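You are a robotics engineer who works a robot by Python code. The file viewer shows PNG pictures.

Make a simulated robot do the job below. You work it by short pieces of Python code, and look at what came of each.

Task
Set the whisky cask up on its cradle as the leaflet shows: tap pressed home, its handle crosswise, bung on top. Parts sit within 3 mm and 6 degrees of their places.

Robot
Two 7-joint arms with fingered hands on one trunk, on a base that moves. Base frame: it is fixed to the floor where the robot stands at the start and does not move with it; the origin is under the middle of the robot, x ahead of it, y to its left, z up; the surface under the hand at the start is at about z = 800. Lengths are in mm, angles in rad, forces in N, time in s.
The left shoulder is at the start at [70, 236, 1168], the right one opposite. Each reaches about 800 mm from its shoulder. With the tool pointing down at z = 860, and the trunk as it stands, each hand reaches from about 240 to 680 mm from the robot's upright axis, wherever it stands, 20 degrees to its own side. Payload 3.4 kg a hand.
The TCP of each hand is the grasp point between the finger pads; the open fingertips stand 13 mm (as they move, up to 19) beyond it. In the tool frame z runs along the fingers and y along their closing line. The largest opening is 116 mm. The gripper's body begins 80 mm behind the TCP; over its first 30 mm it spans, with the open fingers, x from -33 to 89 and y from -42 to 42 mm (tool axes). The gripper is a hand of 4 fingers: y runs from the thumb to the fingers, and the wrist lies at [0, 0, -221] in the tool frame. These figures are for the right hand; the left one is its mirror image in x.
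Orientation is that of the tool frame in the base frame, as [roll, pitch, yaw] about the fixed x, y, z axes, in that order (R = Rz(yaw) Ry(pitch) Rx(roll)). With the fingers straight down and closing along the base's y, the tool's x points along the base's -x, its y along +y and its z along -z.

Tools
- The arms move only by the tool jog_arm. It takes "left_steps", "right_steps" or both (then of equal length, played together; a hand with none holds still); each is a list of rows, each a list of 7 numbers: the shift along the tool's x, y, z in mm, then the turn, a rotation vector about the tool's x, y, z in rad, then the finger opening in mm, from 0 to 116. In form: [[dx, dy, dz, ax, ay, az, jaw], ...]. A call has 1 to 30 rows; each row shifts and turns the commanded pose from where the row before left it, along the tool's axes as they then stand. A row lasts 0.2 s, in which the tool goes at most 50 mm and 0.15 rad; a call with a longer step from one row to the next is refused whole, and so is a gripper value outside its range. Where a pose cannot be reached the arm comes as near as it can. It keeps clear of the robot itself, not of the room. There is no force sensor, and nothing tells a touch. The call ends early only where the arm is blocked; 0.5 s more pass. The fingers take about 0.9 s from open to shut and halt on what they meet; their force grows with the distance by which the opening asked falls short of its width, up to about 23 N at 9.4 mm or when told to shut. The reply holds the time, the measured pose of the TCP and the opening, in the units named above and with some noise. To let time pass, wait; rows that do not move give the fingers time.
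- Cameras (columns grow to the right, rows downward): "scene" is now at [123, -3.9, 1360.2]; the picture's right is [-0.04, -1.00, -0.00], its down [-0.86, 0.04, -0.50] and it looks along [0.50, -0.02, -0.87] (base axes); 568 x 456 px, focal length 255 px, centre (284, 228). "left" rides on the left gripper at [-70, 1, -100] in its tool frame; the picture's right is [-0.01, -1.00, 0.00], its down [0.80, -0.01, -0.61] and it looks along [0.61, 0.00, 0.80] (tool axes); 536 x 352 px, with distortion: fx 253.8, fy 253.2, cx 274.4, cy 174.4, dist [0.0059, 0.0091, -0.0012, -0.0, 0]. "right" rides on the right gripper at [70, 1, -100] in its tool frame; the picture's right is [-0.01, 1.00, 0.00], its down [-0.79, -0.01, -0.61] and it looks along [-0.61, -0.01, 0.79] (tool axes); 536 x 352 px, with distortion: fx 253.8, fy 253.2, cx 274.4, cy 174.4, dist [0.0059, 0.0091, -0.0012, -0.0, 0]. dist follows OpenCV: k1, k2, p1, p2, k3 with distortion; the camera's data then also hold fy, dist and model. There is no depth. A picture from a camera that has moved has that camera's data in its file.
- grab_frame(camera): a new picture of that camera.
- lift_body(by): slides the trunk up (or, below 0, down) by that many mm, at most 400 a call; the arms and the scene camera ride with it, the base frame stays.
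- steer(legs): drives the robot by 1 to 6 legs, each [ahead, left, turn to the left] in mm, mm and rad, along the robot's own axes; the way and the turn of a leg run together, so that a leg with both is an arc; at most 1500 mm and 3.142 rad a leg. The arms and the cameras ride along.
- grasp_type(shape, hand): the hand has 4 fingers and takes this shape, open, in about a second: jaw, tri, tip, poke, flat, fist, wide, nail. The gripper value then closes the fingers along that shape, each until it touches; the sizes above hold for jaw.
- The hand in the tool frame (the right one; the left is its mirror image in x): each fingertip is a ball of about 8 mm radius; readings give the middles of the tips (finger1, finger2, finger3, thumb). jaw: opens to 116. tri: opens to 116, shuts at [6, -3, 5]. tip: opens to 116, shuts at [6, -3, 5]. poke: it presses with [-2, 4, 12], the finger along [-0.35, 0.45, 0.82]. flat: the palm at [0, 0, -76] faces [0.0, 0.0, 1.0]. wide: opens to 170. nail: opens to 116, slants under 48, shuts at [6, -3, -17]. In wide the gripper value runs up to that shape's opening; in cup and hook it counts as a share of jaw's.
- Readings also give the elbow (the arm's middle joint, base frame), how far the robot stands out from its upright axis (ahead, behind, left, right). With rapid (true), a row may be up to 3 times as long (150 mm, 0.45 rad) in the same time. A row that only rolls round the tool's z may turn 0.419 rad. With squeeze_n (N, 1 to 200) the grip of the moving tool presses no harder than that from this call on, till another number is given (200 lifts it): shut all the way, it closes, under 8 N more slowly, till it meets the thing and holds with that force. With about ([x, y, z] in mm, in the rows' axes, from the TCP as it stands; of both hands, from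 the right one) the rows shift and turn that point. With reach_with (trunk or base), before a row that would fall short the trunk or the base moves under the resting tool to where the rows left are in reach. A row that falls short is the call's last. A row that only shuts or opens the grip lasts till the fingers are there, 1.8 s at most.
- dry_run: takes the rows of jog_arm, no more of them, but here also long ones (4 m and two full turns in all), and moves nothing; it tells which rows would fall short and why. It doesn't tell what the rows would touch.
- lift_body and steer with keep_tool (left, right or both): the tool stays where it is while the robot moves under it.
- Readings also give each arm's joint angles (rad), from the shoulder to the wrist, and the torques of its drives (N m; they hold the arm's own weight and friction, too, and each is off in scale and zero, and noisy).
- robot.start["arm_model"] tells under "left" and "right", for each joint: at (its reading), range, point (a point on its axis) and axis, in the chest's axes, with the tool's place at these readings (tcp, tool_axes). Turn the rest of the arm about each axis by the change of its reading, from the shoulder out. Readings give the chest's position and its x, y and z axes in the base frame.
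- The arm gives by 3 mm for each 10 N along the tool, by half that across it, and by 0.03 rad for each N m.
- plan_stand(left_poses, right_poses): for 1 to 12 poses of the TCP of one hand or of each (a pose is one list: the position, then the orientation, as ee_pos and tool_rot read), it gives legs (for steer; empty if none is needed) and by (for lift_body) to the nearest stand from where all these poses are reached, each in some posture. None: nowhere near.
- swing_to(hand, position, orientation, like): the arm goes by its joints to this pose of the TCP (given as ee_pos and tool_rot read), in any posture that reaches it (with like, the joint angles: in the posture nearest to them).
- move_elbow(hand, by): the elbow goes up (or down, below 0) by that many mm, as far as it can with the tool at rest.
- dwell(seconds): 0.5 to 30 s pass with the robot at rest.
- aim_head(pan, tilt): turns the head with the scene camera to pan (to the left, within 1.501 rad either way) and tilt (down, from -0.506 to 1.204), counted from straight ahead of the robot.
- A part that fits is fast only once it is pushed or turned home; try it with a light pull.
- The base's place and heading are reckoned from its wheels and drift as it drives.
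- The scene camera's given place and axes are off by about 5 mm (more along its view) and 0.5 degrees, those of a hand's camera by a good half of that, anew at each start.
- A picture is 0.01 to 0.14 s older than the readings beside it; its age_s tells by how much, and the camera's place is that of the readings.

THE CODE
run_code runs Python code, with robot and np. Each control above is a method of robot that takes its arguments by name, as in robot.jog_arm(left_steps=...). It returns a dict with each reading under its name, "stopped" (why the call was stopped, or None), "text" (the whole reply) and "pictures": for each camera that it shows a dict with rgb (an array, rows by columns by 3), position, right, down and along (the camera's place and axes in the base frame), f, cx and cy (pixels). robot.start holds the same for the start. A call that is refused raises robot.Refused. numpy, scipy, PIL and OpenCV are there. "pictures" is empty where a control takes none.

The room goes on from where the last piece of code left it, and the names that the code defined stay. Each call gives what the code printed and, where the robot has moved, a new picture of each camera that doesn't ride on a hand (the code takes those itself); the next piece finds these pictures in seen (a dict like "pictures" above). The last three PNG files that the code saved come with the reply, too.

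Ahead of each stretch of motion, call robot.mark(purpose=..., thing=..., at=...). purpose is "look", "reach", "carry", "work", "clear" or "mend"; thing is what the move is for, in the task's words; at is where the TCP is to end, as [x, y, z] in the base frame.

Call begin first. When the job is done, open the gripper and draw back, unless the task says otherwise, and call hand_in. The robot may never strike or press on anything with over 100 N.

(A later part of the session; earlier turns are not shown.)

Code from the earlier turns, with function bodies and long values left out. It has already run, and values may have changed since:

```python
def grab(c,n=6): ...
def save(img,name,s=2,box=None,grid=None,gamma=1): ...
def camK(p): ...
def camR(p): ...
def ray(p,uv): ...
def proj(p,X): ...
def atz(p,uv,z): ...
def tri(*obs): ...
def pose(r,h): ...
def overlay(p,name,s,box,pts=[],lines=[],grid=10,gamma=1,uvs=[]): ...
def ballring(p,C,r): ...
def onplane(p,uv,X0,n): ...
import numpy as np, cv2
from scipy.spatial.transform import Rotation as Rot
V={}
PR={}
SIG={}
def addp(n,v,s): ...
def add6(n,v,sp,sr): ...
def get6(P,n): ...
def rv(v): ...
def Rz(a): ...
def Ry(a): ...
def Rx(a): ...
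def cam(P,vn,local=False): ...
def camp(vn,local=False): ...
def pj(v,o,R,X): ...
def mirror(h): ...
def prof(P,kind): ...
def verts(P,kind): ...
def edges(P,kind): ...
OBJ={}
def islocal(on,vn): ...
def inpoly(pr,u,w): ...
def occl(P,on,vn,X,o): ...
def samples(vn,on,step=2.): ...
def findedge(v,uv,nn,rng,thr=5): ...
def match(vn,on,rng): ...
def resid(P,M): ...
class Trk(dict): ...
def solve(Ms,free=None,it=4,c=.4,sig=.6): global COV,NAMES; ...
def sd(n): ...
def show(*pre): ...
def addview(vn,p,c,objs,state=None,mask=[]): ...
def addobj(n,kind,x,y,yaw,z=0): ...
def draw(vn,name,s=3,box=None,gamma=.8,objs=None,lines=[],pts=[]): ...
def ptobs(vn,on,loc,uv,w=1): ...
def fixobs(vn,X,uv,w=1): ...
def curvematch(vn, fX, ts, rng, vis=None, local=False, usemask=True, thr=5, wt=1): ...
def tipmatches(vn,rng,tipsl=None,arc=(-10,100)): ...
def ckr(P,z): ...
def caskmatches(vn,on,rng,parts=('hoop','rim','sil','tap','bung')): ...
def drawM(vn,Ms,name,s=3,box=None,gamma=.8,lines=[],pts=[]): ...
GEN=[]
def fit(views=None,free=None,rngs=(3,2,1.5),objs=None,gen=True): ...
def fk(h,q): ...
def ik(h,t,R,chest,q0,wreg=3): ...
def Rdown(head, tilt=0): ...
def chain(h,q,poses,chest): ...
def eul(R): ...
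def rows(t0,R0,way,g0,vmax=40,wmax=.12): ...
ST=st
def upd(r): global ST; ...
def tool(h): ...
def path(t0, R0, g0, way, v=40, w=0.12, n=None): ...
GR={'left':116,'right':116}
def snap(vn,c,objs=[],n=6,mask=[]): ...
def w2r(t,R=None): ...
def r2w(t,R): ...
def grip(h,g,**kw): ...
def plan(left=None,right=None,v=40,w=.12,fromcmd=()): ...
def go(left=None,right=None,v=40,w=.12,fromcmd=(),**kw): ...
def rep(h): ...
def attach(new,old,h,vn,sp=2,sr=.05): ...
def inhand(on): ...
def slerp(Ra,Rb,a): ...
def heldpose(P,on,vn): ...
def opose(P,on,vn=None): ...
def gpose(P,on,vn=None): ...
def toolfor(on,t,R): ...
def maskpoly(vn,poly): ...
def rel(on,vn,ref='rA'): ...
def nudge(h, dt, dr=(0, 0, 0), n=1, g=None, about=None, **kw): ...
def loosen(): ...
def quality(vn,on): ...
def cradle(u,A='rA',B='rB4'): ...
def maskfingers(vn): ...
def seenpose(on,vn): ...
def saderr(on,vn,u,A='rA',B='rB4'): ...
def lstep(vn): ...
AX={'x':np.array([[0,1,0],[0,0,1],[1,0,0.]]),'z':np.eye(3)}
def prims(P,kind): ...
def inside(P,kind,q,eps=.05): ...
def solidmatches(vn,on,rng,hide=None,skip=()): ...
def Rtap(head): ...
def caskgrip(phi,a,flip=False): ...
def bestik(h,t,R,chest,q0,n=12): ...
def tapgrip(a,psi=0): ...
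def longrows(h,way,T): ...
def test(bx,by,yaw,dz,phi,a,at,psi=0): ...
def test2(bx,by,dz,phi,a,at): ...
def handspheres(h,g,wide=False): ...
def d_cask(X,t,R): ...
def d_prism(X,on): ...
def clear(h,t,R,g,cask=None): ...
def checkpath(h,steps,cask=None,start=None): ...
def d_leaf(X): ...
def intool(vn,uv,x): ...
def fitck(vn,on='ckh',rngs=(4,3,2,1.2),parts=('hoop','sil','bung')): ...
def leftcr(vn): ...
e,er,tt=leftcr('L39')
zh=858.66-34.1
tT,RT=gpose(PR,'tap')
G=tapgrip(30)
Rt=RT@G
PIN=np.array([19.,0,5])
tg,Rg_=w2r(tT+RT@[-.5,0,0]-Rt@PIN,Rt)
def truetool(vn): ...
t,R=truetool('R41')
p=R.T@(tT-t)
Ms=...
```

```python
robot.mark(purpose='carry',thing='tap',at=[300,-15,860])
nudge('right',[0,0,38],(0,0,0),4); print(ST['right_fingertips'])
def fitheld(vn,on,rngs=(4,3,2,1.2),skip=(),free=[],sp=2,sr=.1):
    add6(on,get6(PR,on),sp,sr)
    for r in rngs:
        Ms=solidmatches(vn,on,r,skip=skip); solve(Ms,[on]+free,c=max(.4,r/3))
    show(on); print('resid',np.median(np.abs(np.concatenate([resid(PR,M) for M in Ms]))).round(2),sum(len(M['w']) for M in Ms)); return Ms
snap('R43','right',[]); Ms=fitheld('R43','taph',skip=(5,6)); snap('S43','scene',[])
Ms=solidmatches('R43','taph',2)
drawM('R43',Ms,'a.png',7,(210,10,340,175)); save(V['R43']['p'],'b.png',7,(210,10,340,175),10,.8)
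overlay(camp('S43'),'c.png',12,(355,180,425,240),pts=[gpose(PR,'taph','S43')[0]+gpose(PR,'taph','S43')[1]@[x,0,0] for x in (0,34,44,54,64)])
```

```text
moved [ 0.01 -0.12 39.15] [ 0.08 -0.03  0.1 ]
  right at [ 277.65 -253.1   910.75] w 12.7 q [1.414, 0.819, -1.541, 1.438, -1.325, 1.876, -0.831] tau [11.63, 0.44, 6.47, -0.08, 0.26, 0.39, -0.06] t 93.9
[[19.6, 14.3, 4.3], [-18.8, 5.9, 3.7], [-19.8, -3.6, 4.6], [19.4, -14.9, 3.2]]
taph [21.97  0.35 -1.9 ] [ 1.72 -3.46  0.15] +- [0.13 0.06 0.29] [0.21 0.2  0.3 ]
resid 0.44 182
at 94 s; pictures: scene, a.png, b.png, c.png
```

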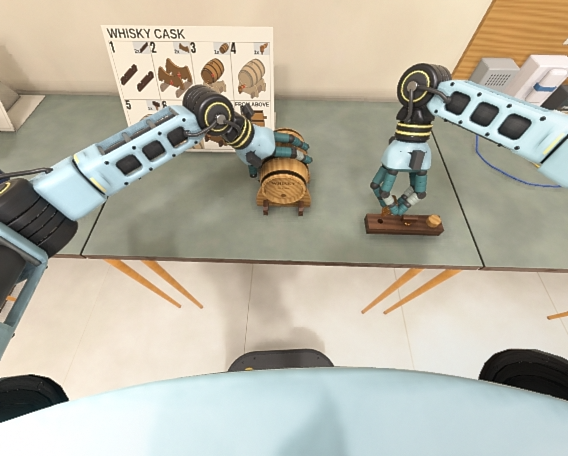

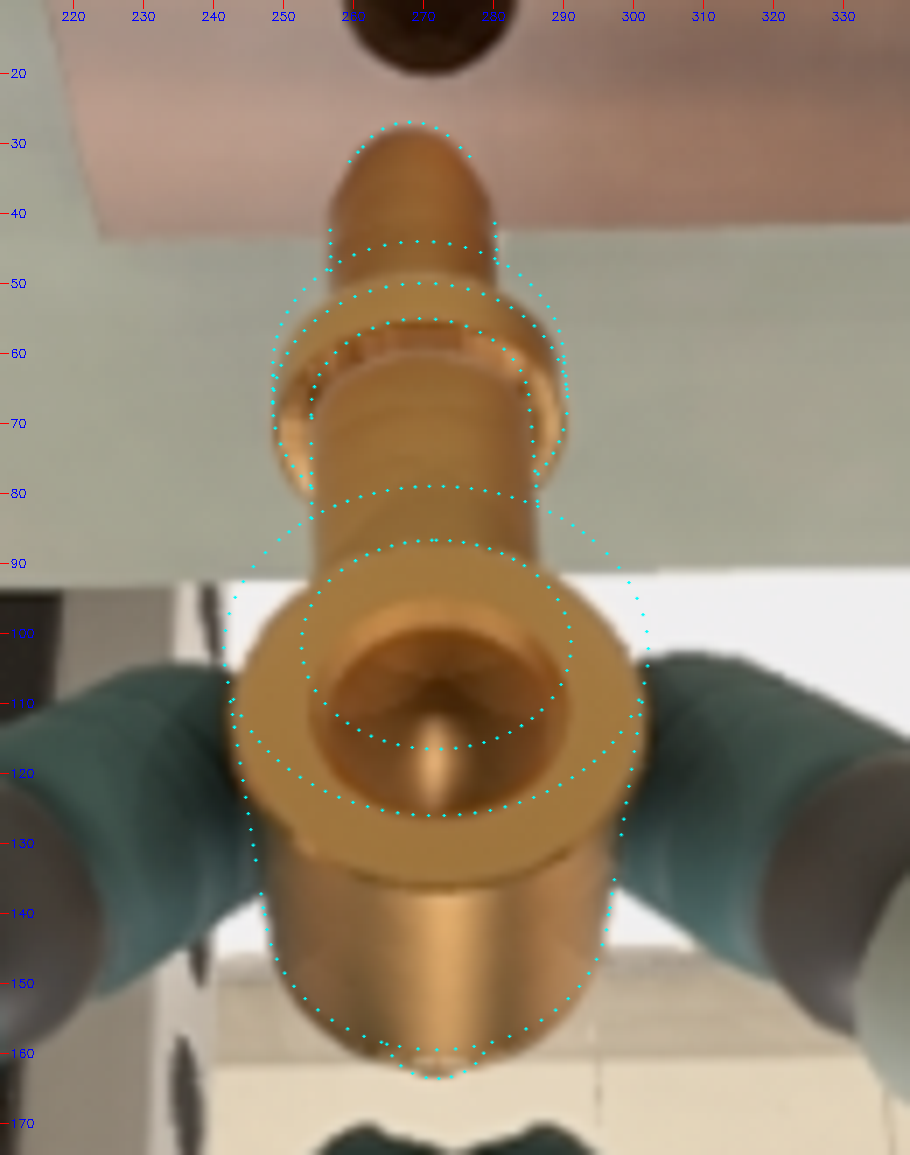

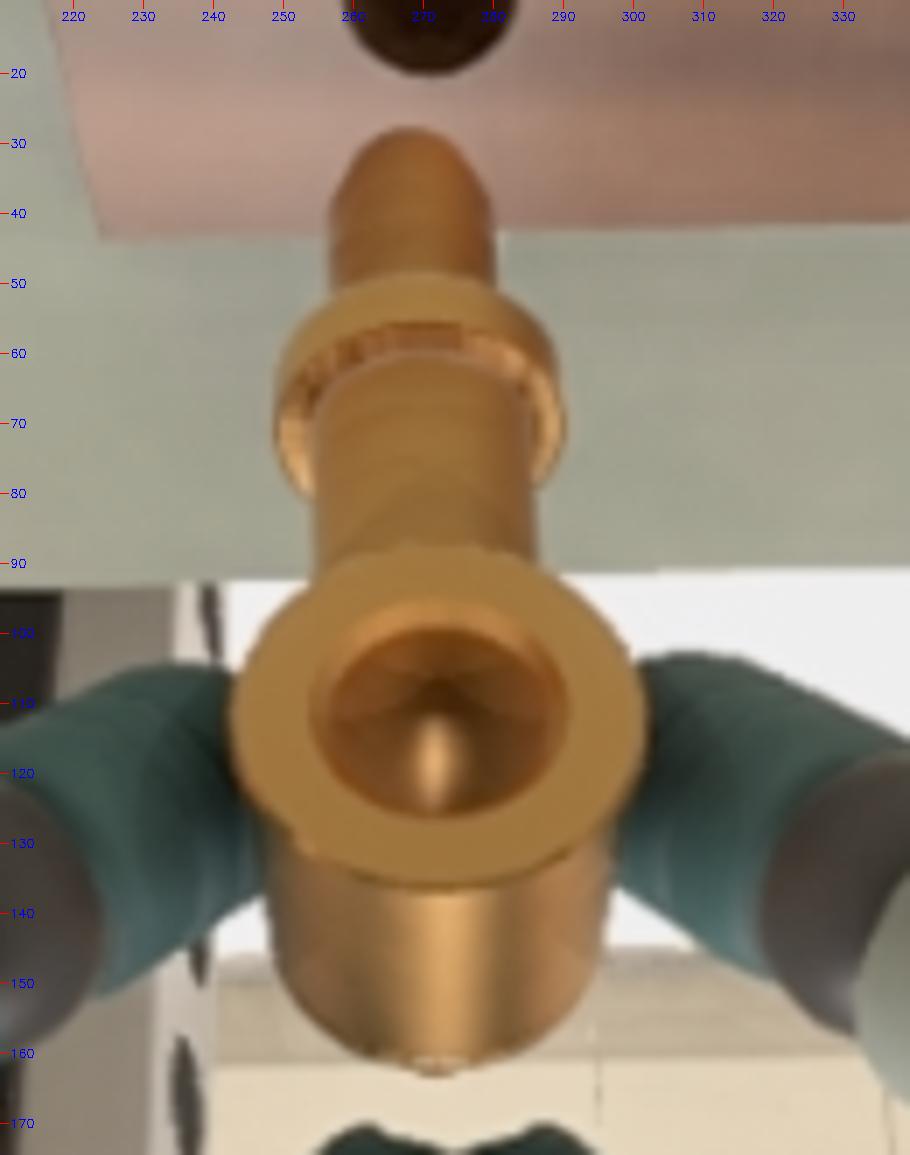

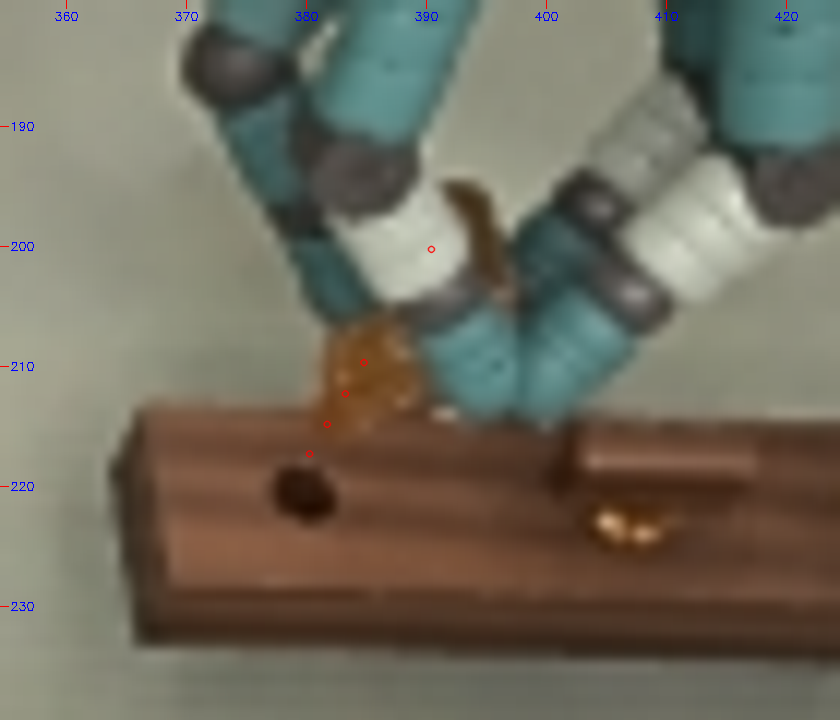

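```python
def lobs(vn,on,loc,uv,w=1,axes=(0,1)):
    def fn(P):
        o,R=cam(P,vn,islocal(on,vn)); t,Ro=gpose(P,on,vn); return (pj(V[vn],o,R,(t+Ro@np.array(loc,float))[None])[0]-uv)[list(axes)]
    return dict(fn=fn,w=np.full(len(axes),w),c=3)
add6('taph',[19,0.4,2,0,0,0],2,.1)
solve([lobs('R43','taph',(11.2,0,12),(272,87.3)),lobs('R43','taph',(-11.2,0,12),(272.7,136.7)),lobs('R43','taph',(0,11.2,12),(242,110),axes=(0,)),lobs('R43','taph',(0,-11.2,12),(302.3,110),axes=(0,)),lobs('R43','taph',(30.4,0,9.75),(269.5,55.5)),lobs('R43','taph',(30.4,0,7.2),(269.7,61)),lobs('R43','taph',(-11.2,0,-12),(272.5,162))],['taph'],c=3)
show('taph')
Ms=fitheld('R43','taph',(2,1.5,1.2),skip=(5,6))
PR['t_s0']=49; PR['t_s1']=55; PR['t_rt']=3.5; SIG['t_s1']=(55,3); SIG['t_s0']=(49,3)
Ms=fitheld('R43','taph',(3,2,1.2),free=['t_s','t_rs','t_rt']); show('t_')
drawM('R43',Ms,'a.png',7,(210,10,340,175))
t,R=inhand('taph'); print('spigot dir in tool',R[:,0],np.degrees(np.arctan2(R[0,0],R[2,0])))
```

```text
taph [17.96  0.28  0.37] [1.73 0.85 0.6 ] +- [0.31 0.14 0.71] [0.54 0.59 0.62]
taph [18.3   0.33 -0.11] [1.99 0.92 0.31] +- [0.09 0.05 0.21] [0.15 0.16 0.24]
resid 0.25 291
taph [18.31  0.33 -0.13] [1.98 0.93 0.33] +- [0.09 0.04 0.21] [0.13 0.16 0.23]
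resid 0.22 317
t_b0=12.17(0.00) t_b1=11.96(0.00) t_b2=17.18(0.00) t_b3=29.76(0.00) t_rb=11.21(0.00) t_rc=6.01(0.00) t_rp0=4.76(0.00) t_rp1=3.82(0.00) t_f0=30.38(0.00) t_f1=34.14(0.00) t_rn=7.24(0.00) t_rf=9.75(0.00) t_s0=49.47(0.57) t_s1=53.46(0.63) t_rs=5.87(0.09) t_rt=4.34(0.37) t_ro=7.12(0.00)
spigot dir in tool [ 0.52 -0.03  0.85] 31.204563199204898
at 94 s; pictures: a.png
```

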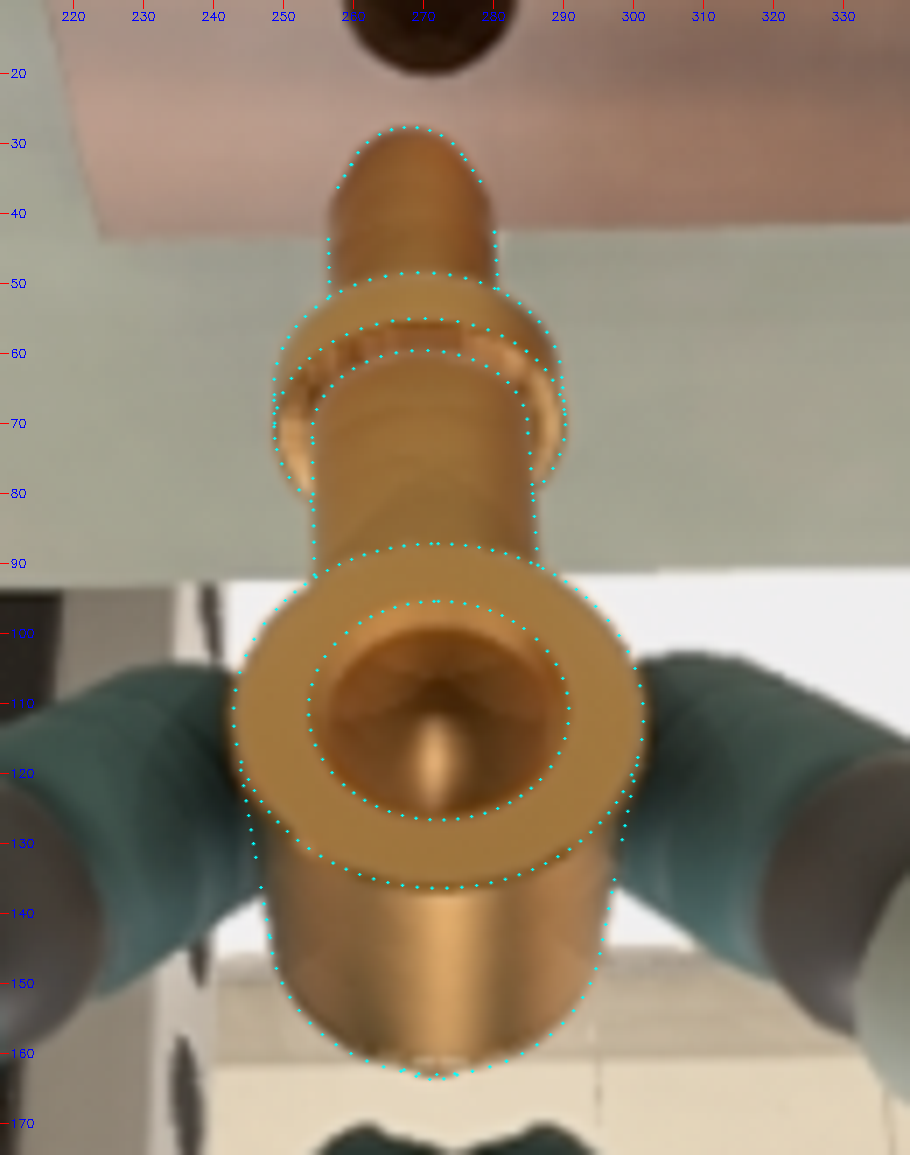

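```python
tK,RK=seenpose('ckh','L39'); OBJ['ck2']=dict(kind='cask',R0=RK); add6('ck2',[*tK,0,0,0],1,.01)
def tapgoal(on='ck2'):
    t,R=gpose(PR,on); Rf=np.c_[-R[:,2],R[:,1],R[:,0]]; hole=t+R@[-PR['c_e'],0,PR['c_zh']]; return hole-Rf@[PR['t_f1'],0,0],Rf,hole
tF,RF,hole=tapgoal(); print(tF,hole,np.linalg.det(RF))
tg,Rg_=toolfor('taph',tF-RF@[36,0,0],RF); t0,Ra=tool('right'); print(tg)
way=[((268,-135,895),slerp(Ra,Rg_,.5),0),(tg,Rg_,0)]
a=plan(right=way,v=35); s=[r[:6]+[12] for r in a['right_steps']]; print(len(s),checkpath('right',s,(tK,RK))); print(robot.dry_run(**a)['text'])
t,R=tool('right'); th,Rh=inhand('taph'); out=[]
for r in s:
    t=t+R@r[:3]; R=R@rv(r[3:6]); X=r2w(t+R@(th+Rh@[54,0,0]),R)[0][None]; out.append(np.r_[X[0],d_cask(X,tK,RK)[0]])
print(np.round(out))
# clearance between the hands with the tap home
th_,Rh_=toolfor('taph',tF,RF); tl,Rl_=tool('left'); A=handspheres('right',12); B=handspheres('left',112)
XA=A[:,:3]@Rh_.T+th_; XB=B[:,:3]@Rl_.T+tl
print((np.linalg.norm(XA[:,None]-XB[None],axis=2)-A[:,3,None]-B[None,:,3]).min(),clear('right',*r2w(th_,Rh_),12,(tK,RK)))
```

```text
[303.04 -17.86 875.47] [337.12 -19.93 875.63] 0.9999999999999956
[263.54 -13.81 859.58]
15 {'table': (32, 14), 'leaf': (215, 1), 'cradle': (61, 9), 'cask': (32, 10)}
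every row is in reach
right fingertips at the last pose, as now bent (base frame): [[274.0, -30.0, 874.0], [256.0, -20.0, 841.0], [257.0, -10.0, 841.0], [276.0, 0.0, 874.0]]
[[ 293. -245.  848.  187.]
 [ 298. -229.  850.  170.]
 [ 303. -213.  851.  154.]
 [ 307. -197.  853.  137.]
 [ 311. -180.  855.  120.]
 [ 315. -164.  858.  104.]
 [ 318. -147.  860.   87.]
 [ 321. -130.  864.   70.]
 [ 323. -113.  866.   53.]
 [ 324.  -96.  869.   36.]
 [ 324.  -79.  871.   20.]
 [ 324.  -62.  873.    5.]
 [ 323.  -44.  874.    4.]
 [ 322.  -27.  875.    7.]
 [ 321.  -19.  876.    8.]]
70.67531895956877 {'table': np.float64(33.510863069014135), 'leaf': np.float64(245.10134562363137), 'cradle': np.float64(41.97863332935523), 'cask': np.float64(12.751794409673423)}
at 94 s; pictures: scene
```

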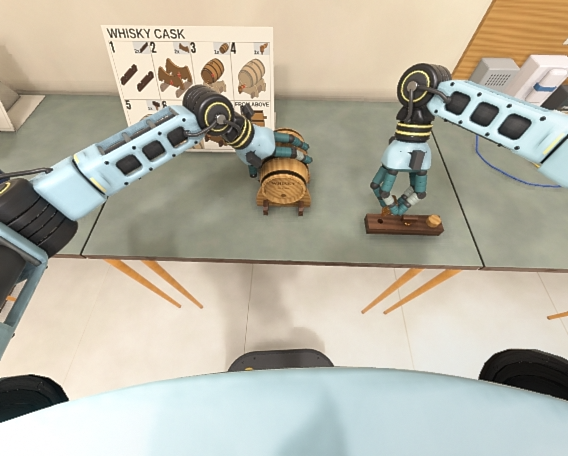

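```python
tg,Rg_=toolfor('taph',tF-RF@[50,0,0],RF)
way=[((258,-135,897),slerp(Ra,Rg_,.5),0),(tg,Rg_,0)]
a=plan(right=way,v=32,w=.11); d=robot.dry_run(**a)['text']; print(d)
robot.mark(purpose='carry',thing='tap',at=list(toolfor('taph',tF,RF)[0]))
if d.startswith('every'):
    go(right=way,v=32,w=.11); print(ST['right_fingertips'],ST['right_elbow'])
    snap('R44','right',['s2','rA3','rB6']); Ms=fitheld('R44','taph',(3,2,1.2)); loosen()
    Ms+=caskmatches('R44','ck2',2,('rim','tap'))
    drawM('R44',Ms,'a.png',2.5); save(V['R44']['p'],'b.png',6,(170,0,380,170),10,.8)
```

```text
every row is in reach
right fingertips at the last pose, as now bent (base frame): [[260.0, -29.0, 874.0], [242.0, -19.0, 841.0], [243.0, -9.0, 841.0], [262.0, 1.0, 874.0]]
right 16 rows, err [0.48 0.4  1.36] [ 0.05  0.02 -0.03]
  right at [250.05 -12.49 860.87] w 12.4 q [1.422, 0.082, -2.161, 2.096, -2.791, 1.871, 0.733] tau [8.32, -0.48, 5.56, 1.02, -0.51, 0.5, -0.1] t 97.7
[[19.6, 14.3, 4.3], [-18.8, 5.9, 3.7], [-19.8, -3.6, 4.6], [19.4, -14.9, 3.2]] [185.1, -233.4, 1114.0]
taph [18.08  0.59 -1.07] [1.09 0.7  1.5 ] +- [0.13 0.06 0.3 ] [0.17 0.24 0.34]
resid 0.35 222
at 98 s; pictures: scene, a.png, b.png
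```

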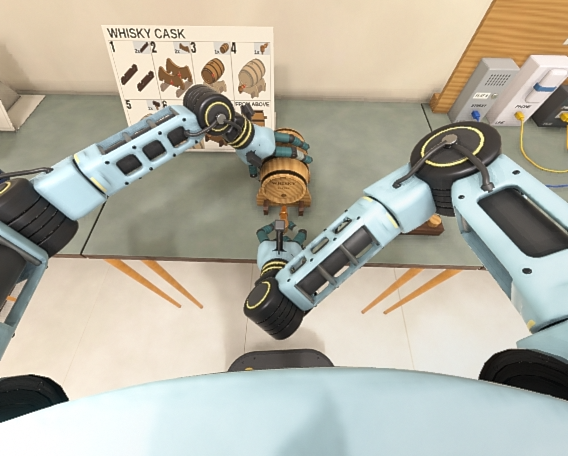

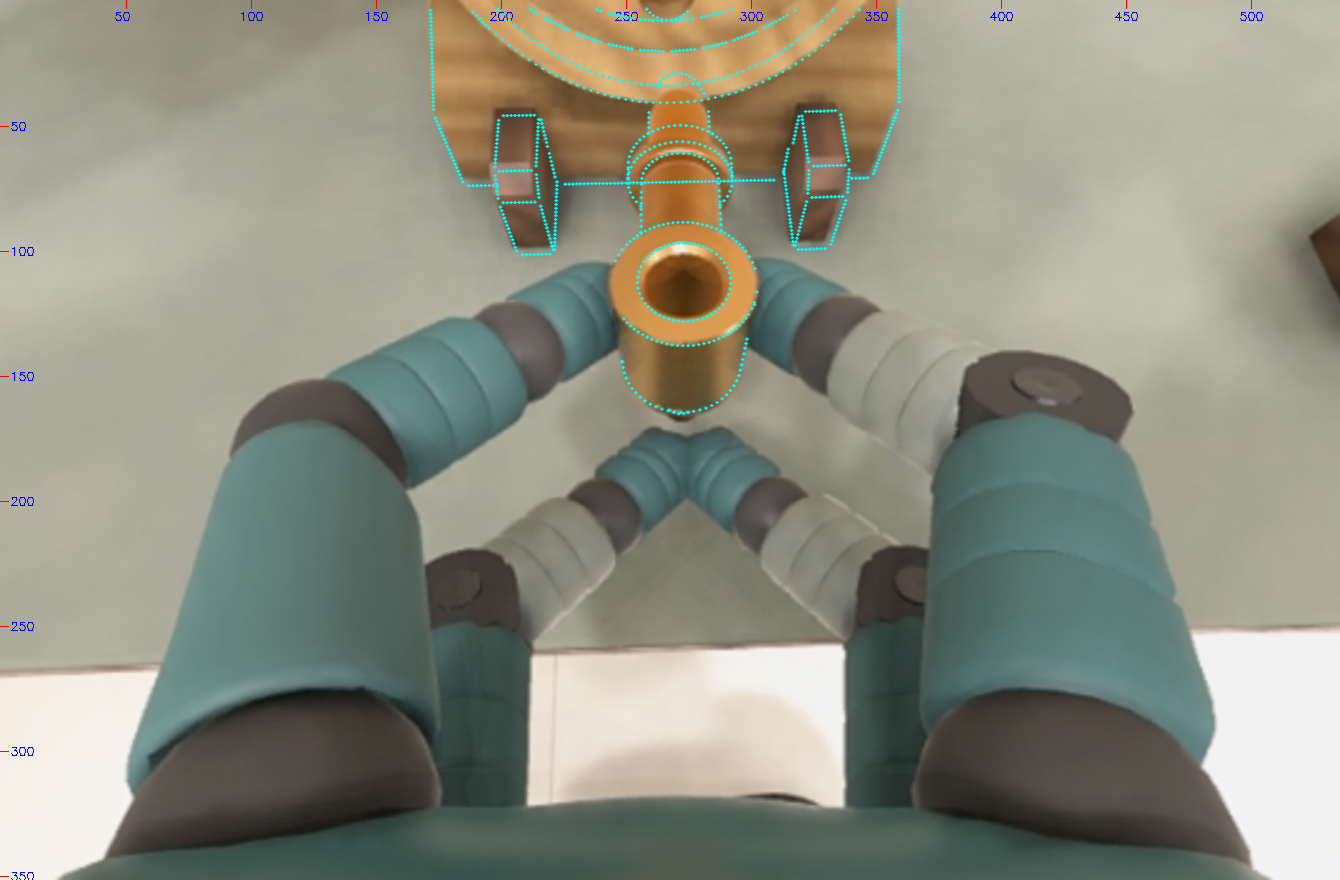

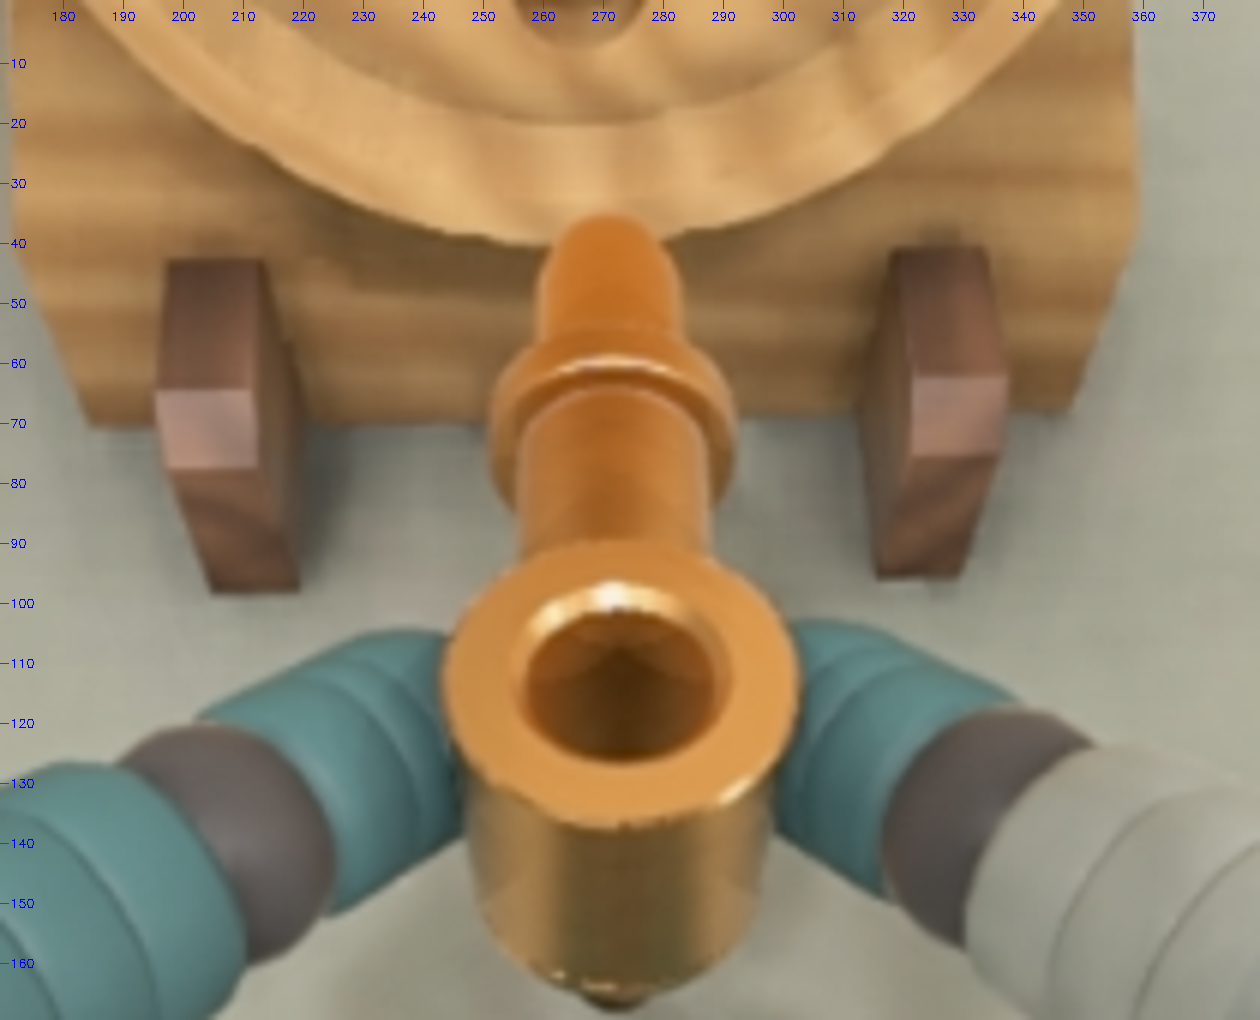

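```python
def seedtap(vn,top0,top1,fl,tip,spout=None):
    add6('taph',get6(PR,'taph'),2,.15)
    ob=[lobs(vn,'taph',(11.2,0,12),top0),lobs(vn,'taph',(-11.2,0,12),top1),lobs(vn,'taph',(30.4,0,9.75),fl)]
    if tip: ob.append(lobs(vn,'taph',(53.5,0,4.3),tip))
    solve(ob,['taph'],c=3)
seedtap('R44',(272,89.3),(273,137.3),(271.5,59.5),(270.7,35))
Ms=fitheld('R44','taph',(2,1.5,1.2))
def tapinfo():
    t,R=inhand('taph'); print('origin',t,'pitch in tool %.1f'%np.degrees(np.arctan2(R[0,0],R[2,0])),'yaw %.1f'%np.degrees(np.arcsin(R[1,0])))
tapinfo()
src5=r'''
def headmatches(vn,on,rng,wt=1):
    T=np.radians(np.arange(0,360,.5)); out=[]
    def W(P,x): t,R=gpose(P,on,vn); return x@R.T+t
    low=lambda P,o,ts:np.cos(ts)<-.55
    out.append(curvematch(vn,lambda P,o,ts:W(P,np.c_[P['c_ro']*np.cos(ts),P['c_ro']*np.sin(ts),np.full(len(ts),P['c_h'])]),T,rng,low,thr=4))
    out.append(curvematch(vn,lambda P,o,ts:W(P,np.c_[P['c_rh']*np.cos(ts),P['c_rh']*np.sin(ts),np.full(len(ts),P['c_zh'])]),T,rng,low,thr=3))
    out.append(curvematch(vn,lambda P,o,ts:W(P,np.c_[-P['c_e']+P['c_rt']*np.cos(ts),P['c_rt']*np.sin(ts),np.full(len(ts),P['c_zh'])]),T,rng,None,wt=3))
    return [M for M in out if M]
'''
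exec(src5); addp('c_ro',48.3,1); addp('c_rh',42.5,2)
def masktap(vn):
    t,R=gpose(PR,'taph',vn); m=np.zeros((352,536),np.uint8); an=np.linspace(0,6.28,20)
    for ax,a,b,ra,rb in prims(PR,'tap'):
        X=np.r_[np.c_[ra*np.cos(an),ra*np.sin(an),np.full(20,a)],np.c_[rb*np.cos(an),rb*np.sin(an),np.full(20,b)]]@AX[ax]@R.T+t
        cv2.fillConvexPoly(m,cv2.convexHull(np.round(proj(camp(vn,True),X)).astype(np.int32)),1)
    V[vn]['mask']|=cv2.dilate(m,np.ones((5,5)))>0
masktap('R44'); V['R44']['objs']=['s2','rA3','rB6']; maskpoly('R44',[(178,0),(354,0),(330,22),(300,39),(265,44),(230,39),(200,22)])
fit(['R44'],free=['v_R44'],rngs=(4,3,2,1.2),gen=False); show('v_R44')
m0=V['R44']['mask'].copy(); V['R44']['mask'][:46]=False; masktap('R44'); Mh=headmatches('R44','ck2',2); V['R44']['mask']=m0
drawM('R44',Ms+Mh,'a.png',6,(170,0,380,170))
```

```text
taph [17.81  0.63 -1.25] [ 1.08 -2.4   1.13] +- [0.1  0.05 0.22] [0.14 0.14 0.24]
resid 0.24 285
origin [17.81  0.63 -1.25] pitch in tool 27.9 yaw -0.7
v_R44 [-1.21 -0.86 -1.03] [-0.04  0.15 -0.01] +- [0.28 0.34 0.28] [0.08 0.09 0.08]
at 98 s; pictures: a.png
```

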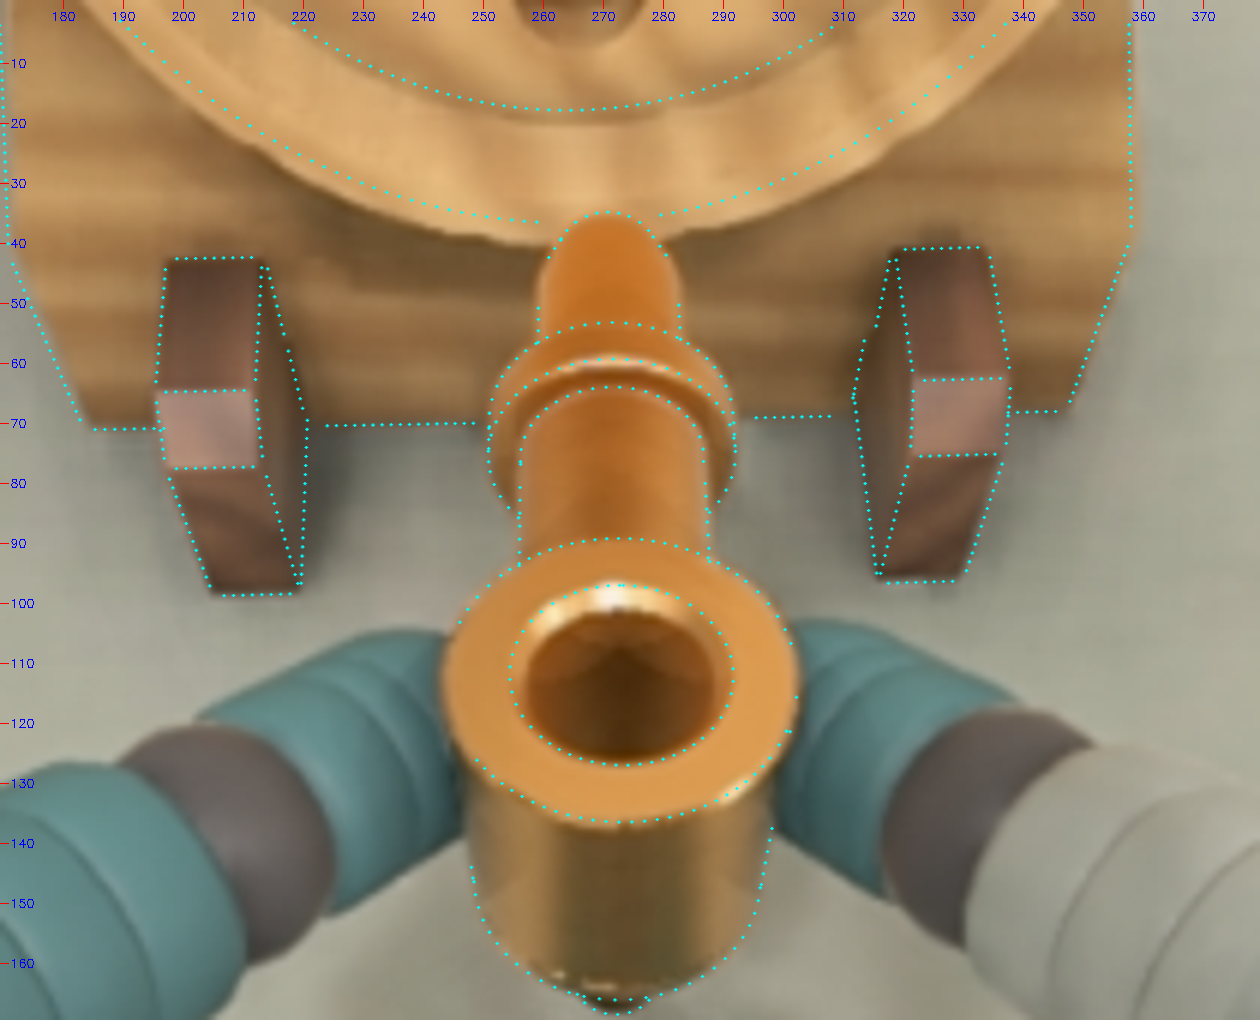

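```python
add6('ck2',[tK[0]-1,tK[1],PR['zt']+104,0,0,0],[1.5,1,.5],[.02,.008,.008])
def headgen(vn):
    def g(r):
        m0=V[vn]['mask'].copy(); V[vn]['mask'][:]=False; masktap(vn); M=headmatches(vn,'ck2',r); V[vn]['mask']=m0; return M
    return g
FRZ={}
def freeze(vn,g):
    # keep this view's tap mask as it is now
    m0=V[vn]['mask'].copy(); V[vn]['mask'][:]=False; masktap(vn); FRZ[vn]=V[vn]['mask'].copy(); V[vn]['mask']=m0
    def gg(r):
        m0=V[vn]['mask']; V[vn]['mask']=FRZ[vn]; M=headmatches(vn,'ck2',r); V[vn]['mask']=m0; return M
    GEN.append((vn,'ck2',gg))
freeze('R44',None)
Ms=fit(['R44'],free=['v_R44','ck2','c_ro','c_rh'],rngs=(3,2,1.2)); show('v_R44','ck2','c_r')
def taperr(vn):
    tF,RF,hole=tapgoal(); t,R=seenpose('taph',vn); tip=t+R@[53.5,0,0]
    e=RF.T@(tip-hole); er=np.degrees(Rot.from_matrix(R@RF.T).as_rotvec()); print('tip from hole',e,'rot',er); return RF@e,er,tip,RF
e,er,tip,RF=taperr('R44'); drawM('R44',Ms,'a.png',6,(170,0,380,110))
```

```text
v_R44 [-1.15 -0.85 -1.03] [-0.04  0.16 -0.01] +- [0.27 0.34 0.28] [0.08 0.09 0.08]
ck2 [401.56 -24.41 903.02] [ 0.08 -0.14  0.03] +- [0.72 0.32 0.42] [0.44 0.42 0.4 ]
c_r=48.53(0.00) c_ri=43.78(0.00) c_rt=5.88(0.00) c_rb=9.53(0.00) c_ro=48.31(0.19) c_rh=41.56(0.13)
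tip from hole [-30.85  -1.5   -1.78] rot [ 0.42  3.61 -1.28]
at 98 s; pictures: a.png
```

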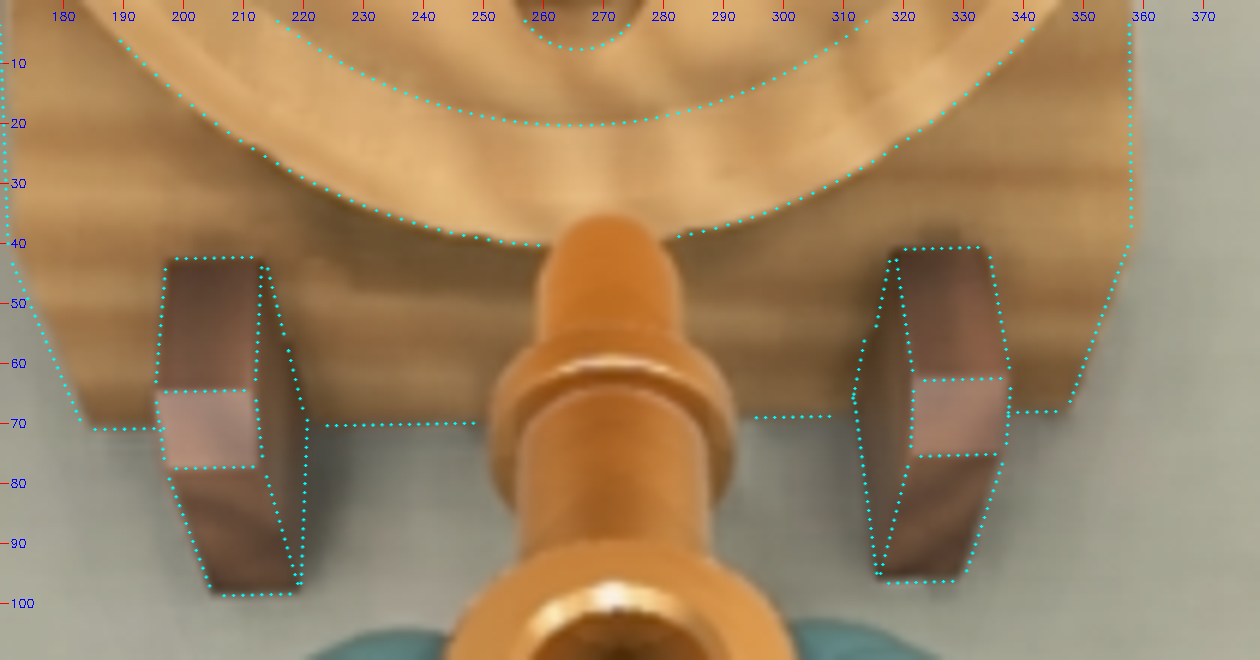

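```python
def trynudge(h,dt,dr,n,about,extra=[]):
    t,R=tool(h); Q=rv(np.radians(dr)); c=np.array(about,float); t1=Q@(t-c)+c+dt
    return robot.dry_run(**{h+'_steps':path(t,R,GR[h],[(t1,Q@R,GR[h])]+[(t1+x,Q@R,GR[h]) for x in extra],n=n+len(extra))})['text'].split('\n')[0]
dt=-e-RF@[8,0,0]; dr=-er+[0,-.7,0]
d=trynudge('right',dt,dr,3,w2r(tip),[RF@[35,0,0]]); print(d)
def rlook(vn,seed=None):
    snap(vn,'right',['s2','rA3','rB6']); loosen()
    if seed: seedtap(vn,*seed)
    Ms=fitheld(vn,'taph',(3,2,1.5,1.2),skip=SKIP); tapinfo(); freeze(vn,None); masktap(vn); maskfingers(vn)
    # hide the cradle where the cask covers it
    t,R=gpose(PR,'ck2'); an=np.linspace(0,6.28,60); X=np.c_[50*np.cos(an),50*np.sin(an),np.full(60,75)]@R.T+t; X=X[(X-V[vn]['o'])@V[vn]['R'][:,2]>30]
    maskpoly(vn,cv2.convexHull(np.round(np.clip(proj(camp(vn),X),-2000,2000)).astype(np.int32))[:,0])
    fit([vn],free=['v_'+vn],rngs=(4,3,2),gen=False)
    return Ms
SKIP=()
if d.startswith('every'):
    nudge('right',dt,dr,3,about=w2r(tip))
    Ms=rlook('R45'); Ms+=fit(['R44','R45'],free=['v_R44','v_R45','ck2','c_ro','c_rh'],rngs=(2,1.2)); show('v_R45','ck2')
    e,er,tip,RF=taperr('R45'); drawM('R45',Ms,'a.png',6,(160,0,380,170)); save(V['R45']['p'],'b.png',10,(220,0,320,90),10,.8)
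```

```text
every row is in reach
moved [22.54 -0.23 -3.56] [-0.79 -4.33  1.59]
  right at [272.59 -12.71 857.31] w 12.3 q [1.51, 0.012, -2.276, 2.03, -2.786, 1.799, 0.817] tau [8.47, 0.51, 4.85, 0.44, -0.53, 0.75, -0.03] t 99.6
taph [17.74  0.57 -1.42] [ 1.5  -2.49  1.22] +- [0.1  0.05 0.22] [0.15 0.14 0.24]
resid 0.22 278
origin [17.74  0.57 -1.42] pitch in tool 27.8 yaw -1.0
v_R45 [ 0.45 -0.96 -1.56] [0.05 0.02 0.05] +- [0.21 0.27 0.21] [0.06 0.08 0.07]
ck2 [399.47 -24.13 903.76] [ 0.03  1.13 -0.02] +- [0.49 0.28 0.35] [0.39 0.29 0.37]
tip from hole [-5.07  2.09 -3.57] rot [ 0.09 -2.05  0.73]
at 100 s; pictures: scene, a.png, b.png
```

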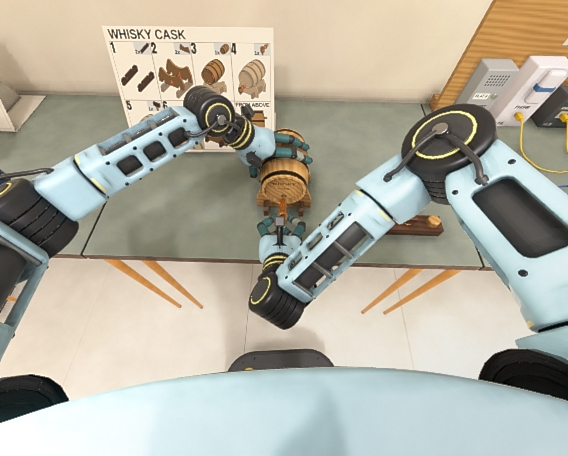

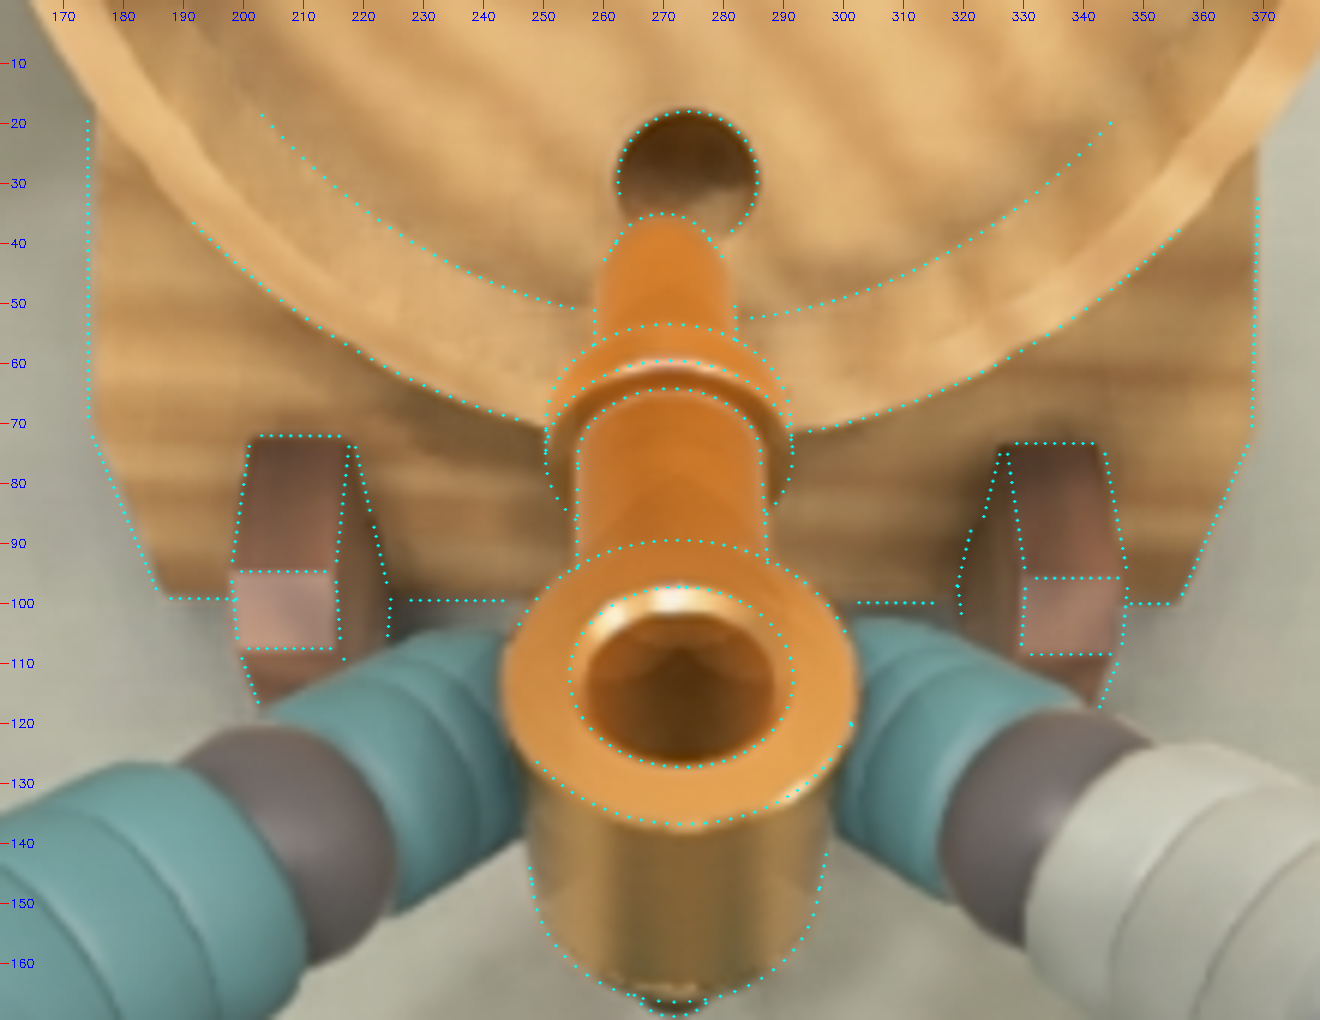

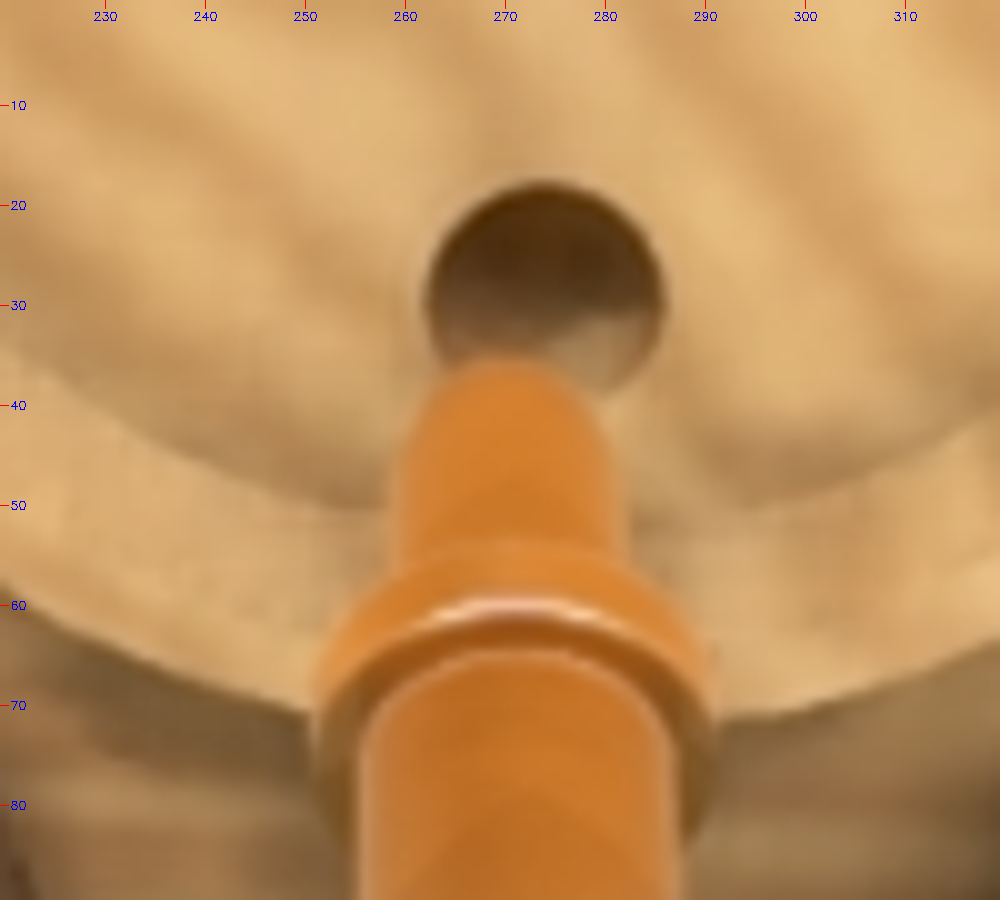

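```python
snap('L45','left',['s1b','rA3']); V['L45']['mask'][:,147:]=True; V['L45']['mask'][100:]=True
snap('S45','scene',[]); V['S45']['mask'][198:]=True; loosen()
def leftck(vn,on='ck2'):
    def g(r):
        m0=V[vn]['mask']; m=np.zeros_like(m0); m[290:]=True; V[vn]['mask']=m; M=caskmatches(vn,on,r,('hoop','sil','bung')); V[vn]['mask']=m0; return M
    GEN.append((vn,on,g))
leftck('L45'); GEN.append(('S45','ck2',lambda r:caskmatches('S45','ck2',r,('rim',))))
for i in range(6): PR[f'v_L45.{i}']=PR[f'v_L39.{i}']
add6('ck2',[*tK,0,0,0],[3,2,1],[.03,.006,.01]); addp('c_rt',6.1,.3); addp('c_ro',48.5,.7)
fit(['L45'],free=['v_L45'],rngs=(3,2),gen=False)
fit(['L45'],free=['ck2'],rngs=(5,3,2),objs=['ck2']); show('ck2')
OBJ['ck3']=dict(OBJ['ck2']); add6('ck3',get6(PR,'ck2'),1,.01)
Ms=headmatches('R45','ck2',1); drawM('R45',Ms,'a.png',6,(160,0,380,110))
Ms=fit(['R44','R45','L45','S45'],free=['v_R44','v_R45','v_L45','v_S45','ck2','c_ro','c_rh','c_rt'],rngs=(5,3,2,1.2)); show('v_R44','v_R45','v_L45','ck2','c_r')
for M in Ms: print(M['vn'],M.get('on'),len(M['w']),np.median(np.abs(resid(PR,M))).round(2),end='; ')
e,er,tip,RF=taperr('R45'); drawM('R45',Ms,'b.png',6,(160,0,380,110)); drawM('L45',Ms,'c.png',3,(60,0,460,300))
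```

```text
ck2 [403.49 -23.85 903.5 ] [-0.11  0.02 -0.05] +- [0.05 0.03 0.03] [0.06 0.04 0.03]
v_R44 [-1.11 -0.59 -1.15] [-0.12  0.14  0.01] +- [0.25 0.29 0.24] [0.06 0.08 0.07]
v_R45 [ 0.3  -0.85 -0.86] [0.04 0.12 0.08] +- [0.21 0.26 0.22] [0.06 0.08 0.07]
v_L45 [-0.17 -0.06 -2.01] [ 0.14 -0.09  0.05] +- [0.22 0.21 0.21] [0.07 0.08 0.06]
ck2 [403.35 -24.33 902.24] [ 0.   -0.04 -0.01] +- [0.1  0.08 0.14] [0.08 0.09 0.06]
c_r=48.53(0.00) c_ri=43.78(0.00) c_rt=6.35(0.04) c_rb=9.53(0.00) c_ro=49.11(0.07) c_rh=42.18(0.06)
R44 s2 99 0.55; R44 rA3 87 0.19; R44 rB6 87 0.48; R45 s2 104 0.26; R45 rA3 64 0.56; R45 rB6 60 0.56; L45 s1b 69 0.38; L45 rA3 75 0.14; R44 None 67 0.09; R44 None 54 0.1; R44 None 12 0.11; R45 None 58 0.12; R45 None 56 0.13; R45 None 29 0.1; L45 None 73 0.8; L45 None 77 0.11; L45 None 84 0.09; L45 None 88 0.18; L45 None 9 0.91; L45 None 64 0.1; L45 None 116 0.19; L45 None 99 0.35; S45 None 6 0.38; S45 None 34 0.18; tip from hole [-9.86  2.16 -0.05] rot [ 0.1  -0.79  0.76]
at 100 s; pictures: a.png, b.png, c.png
```

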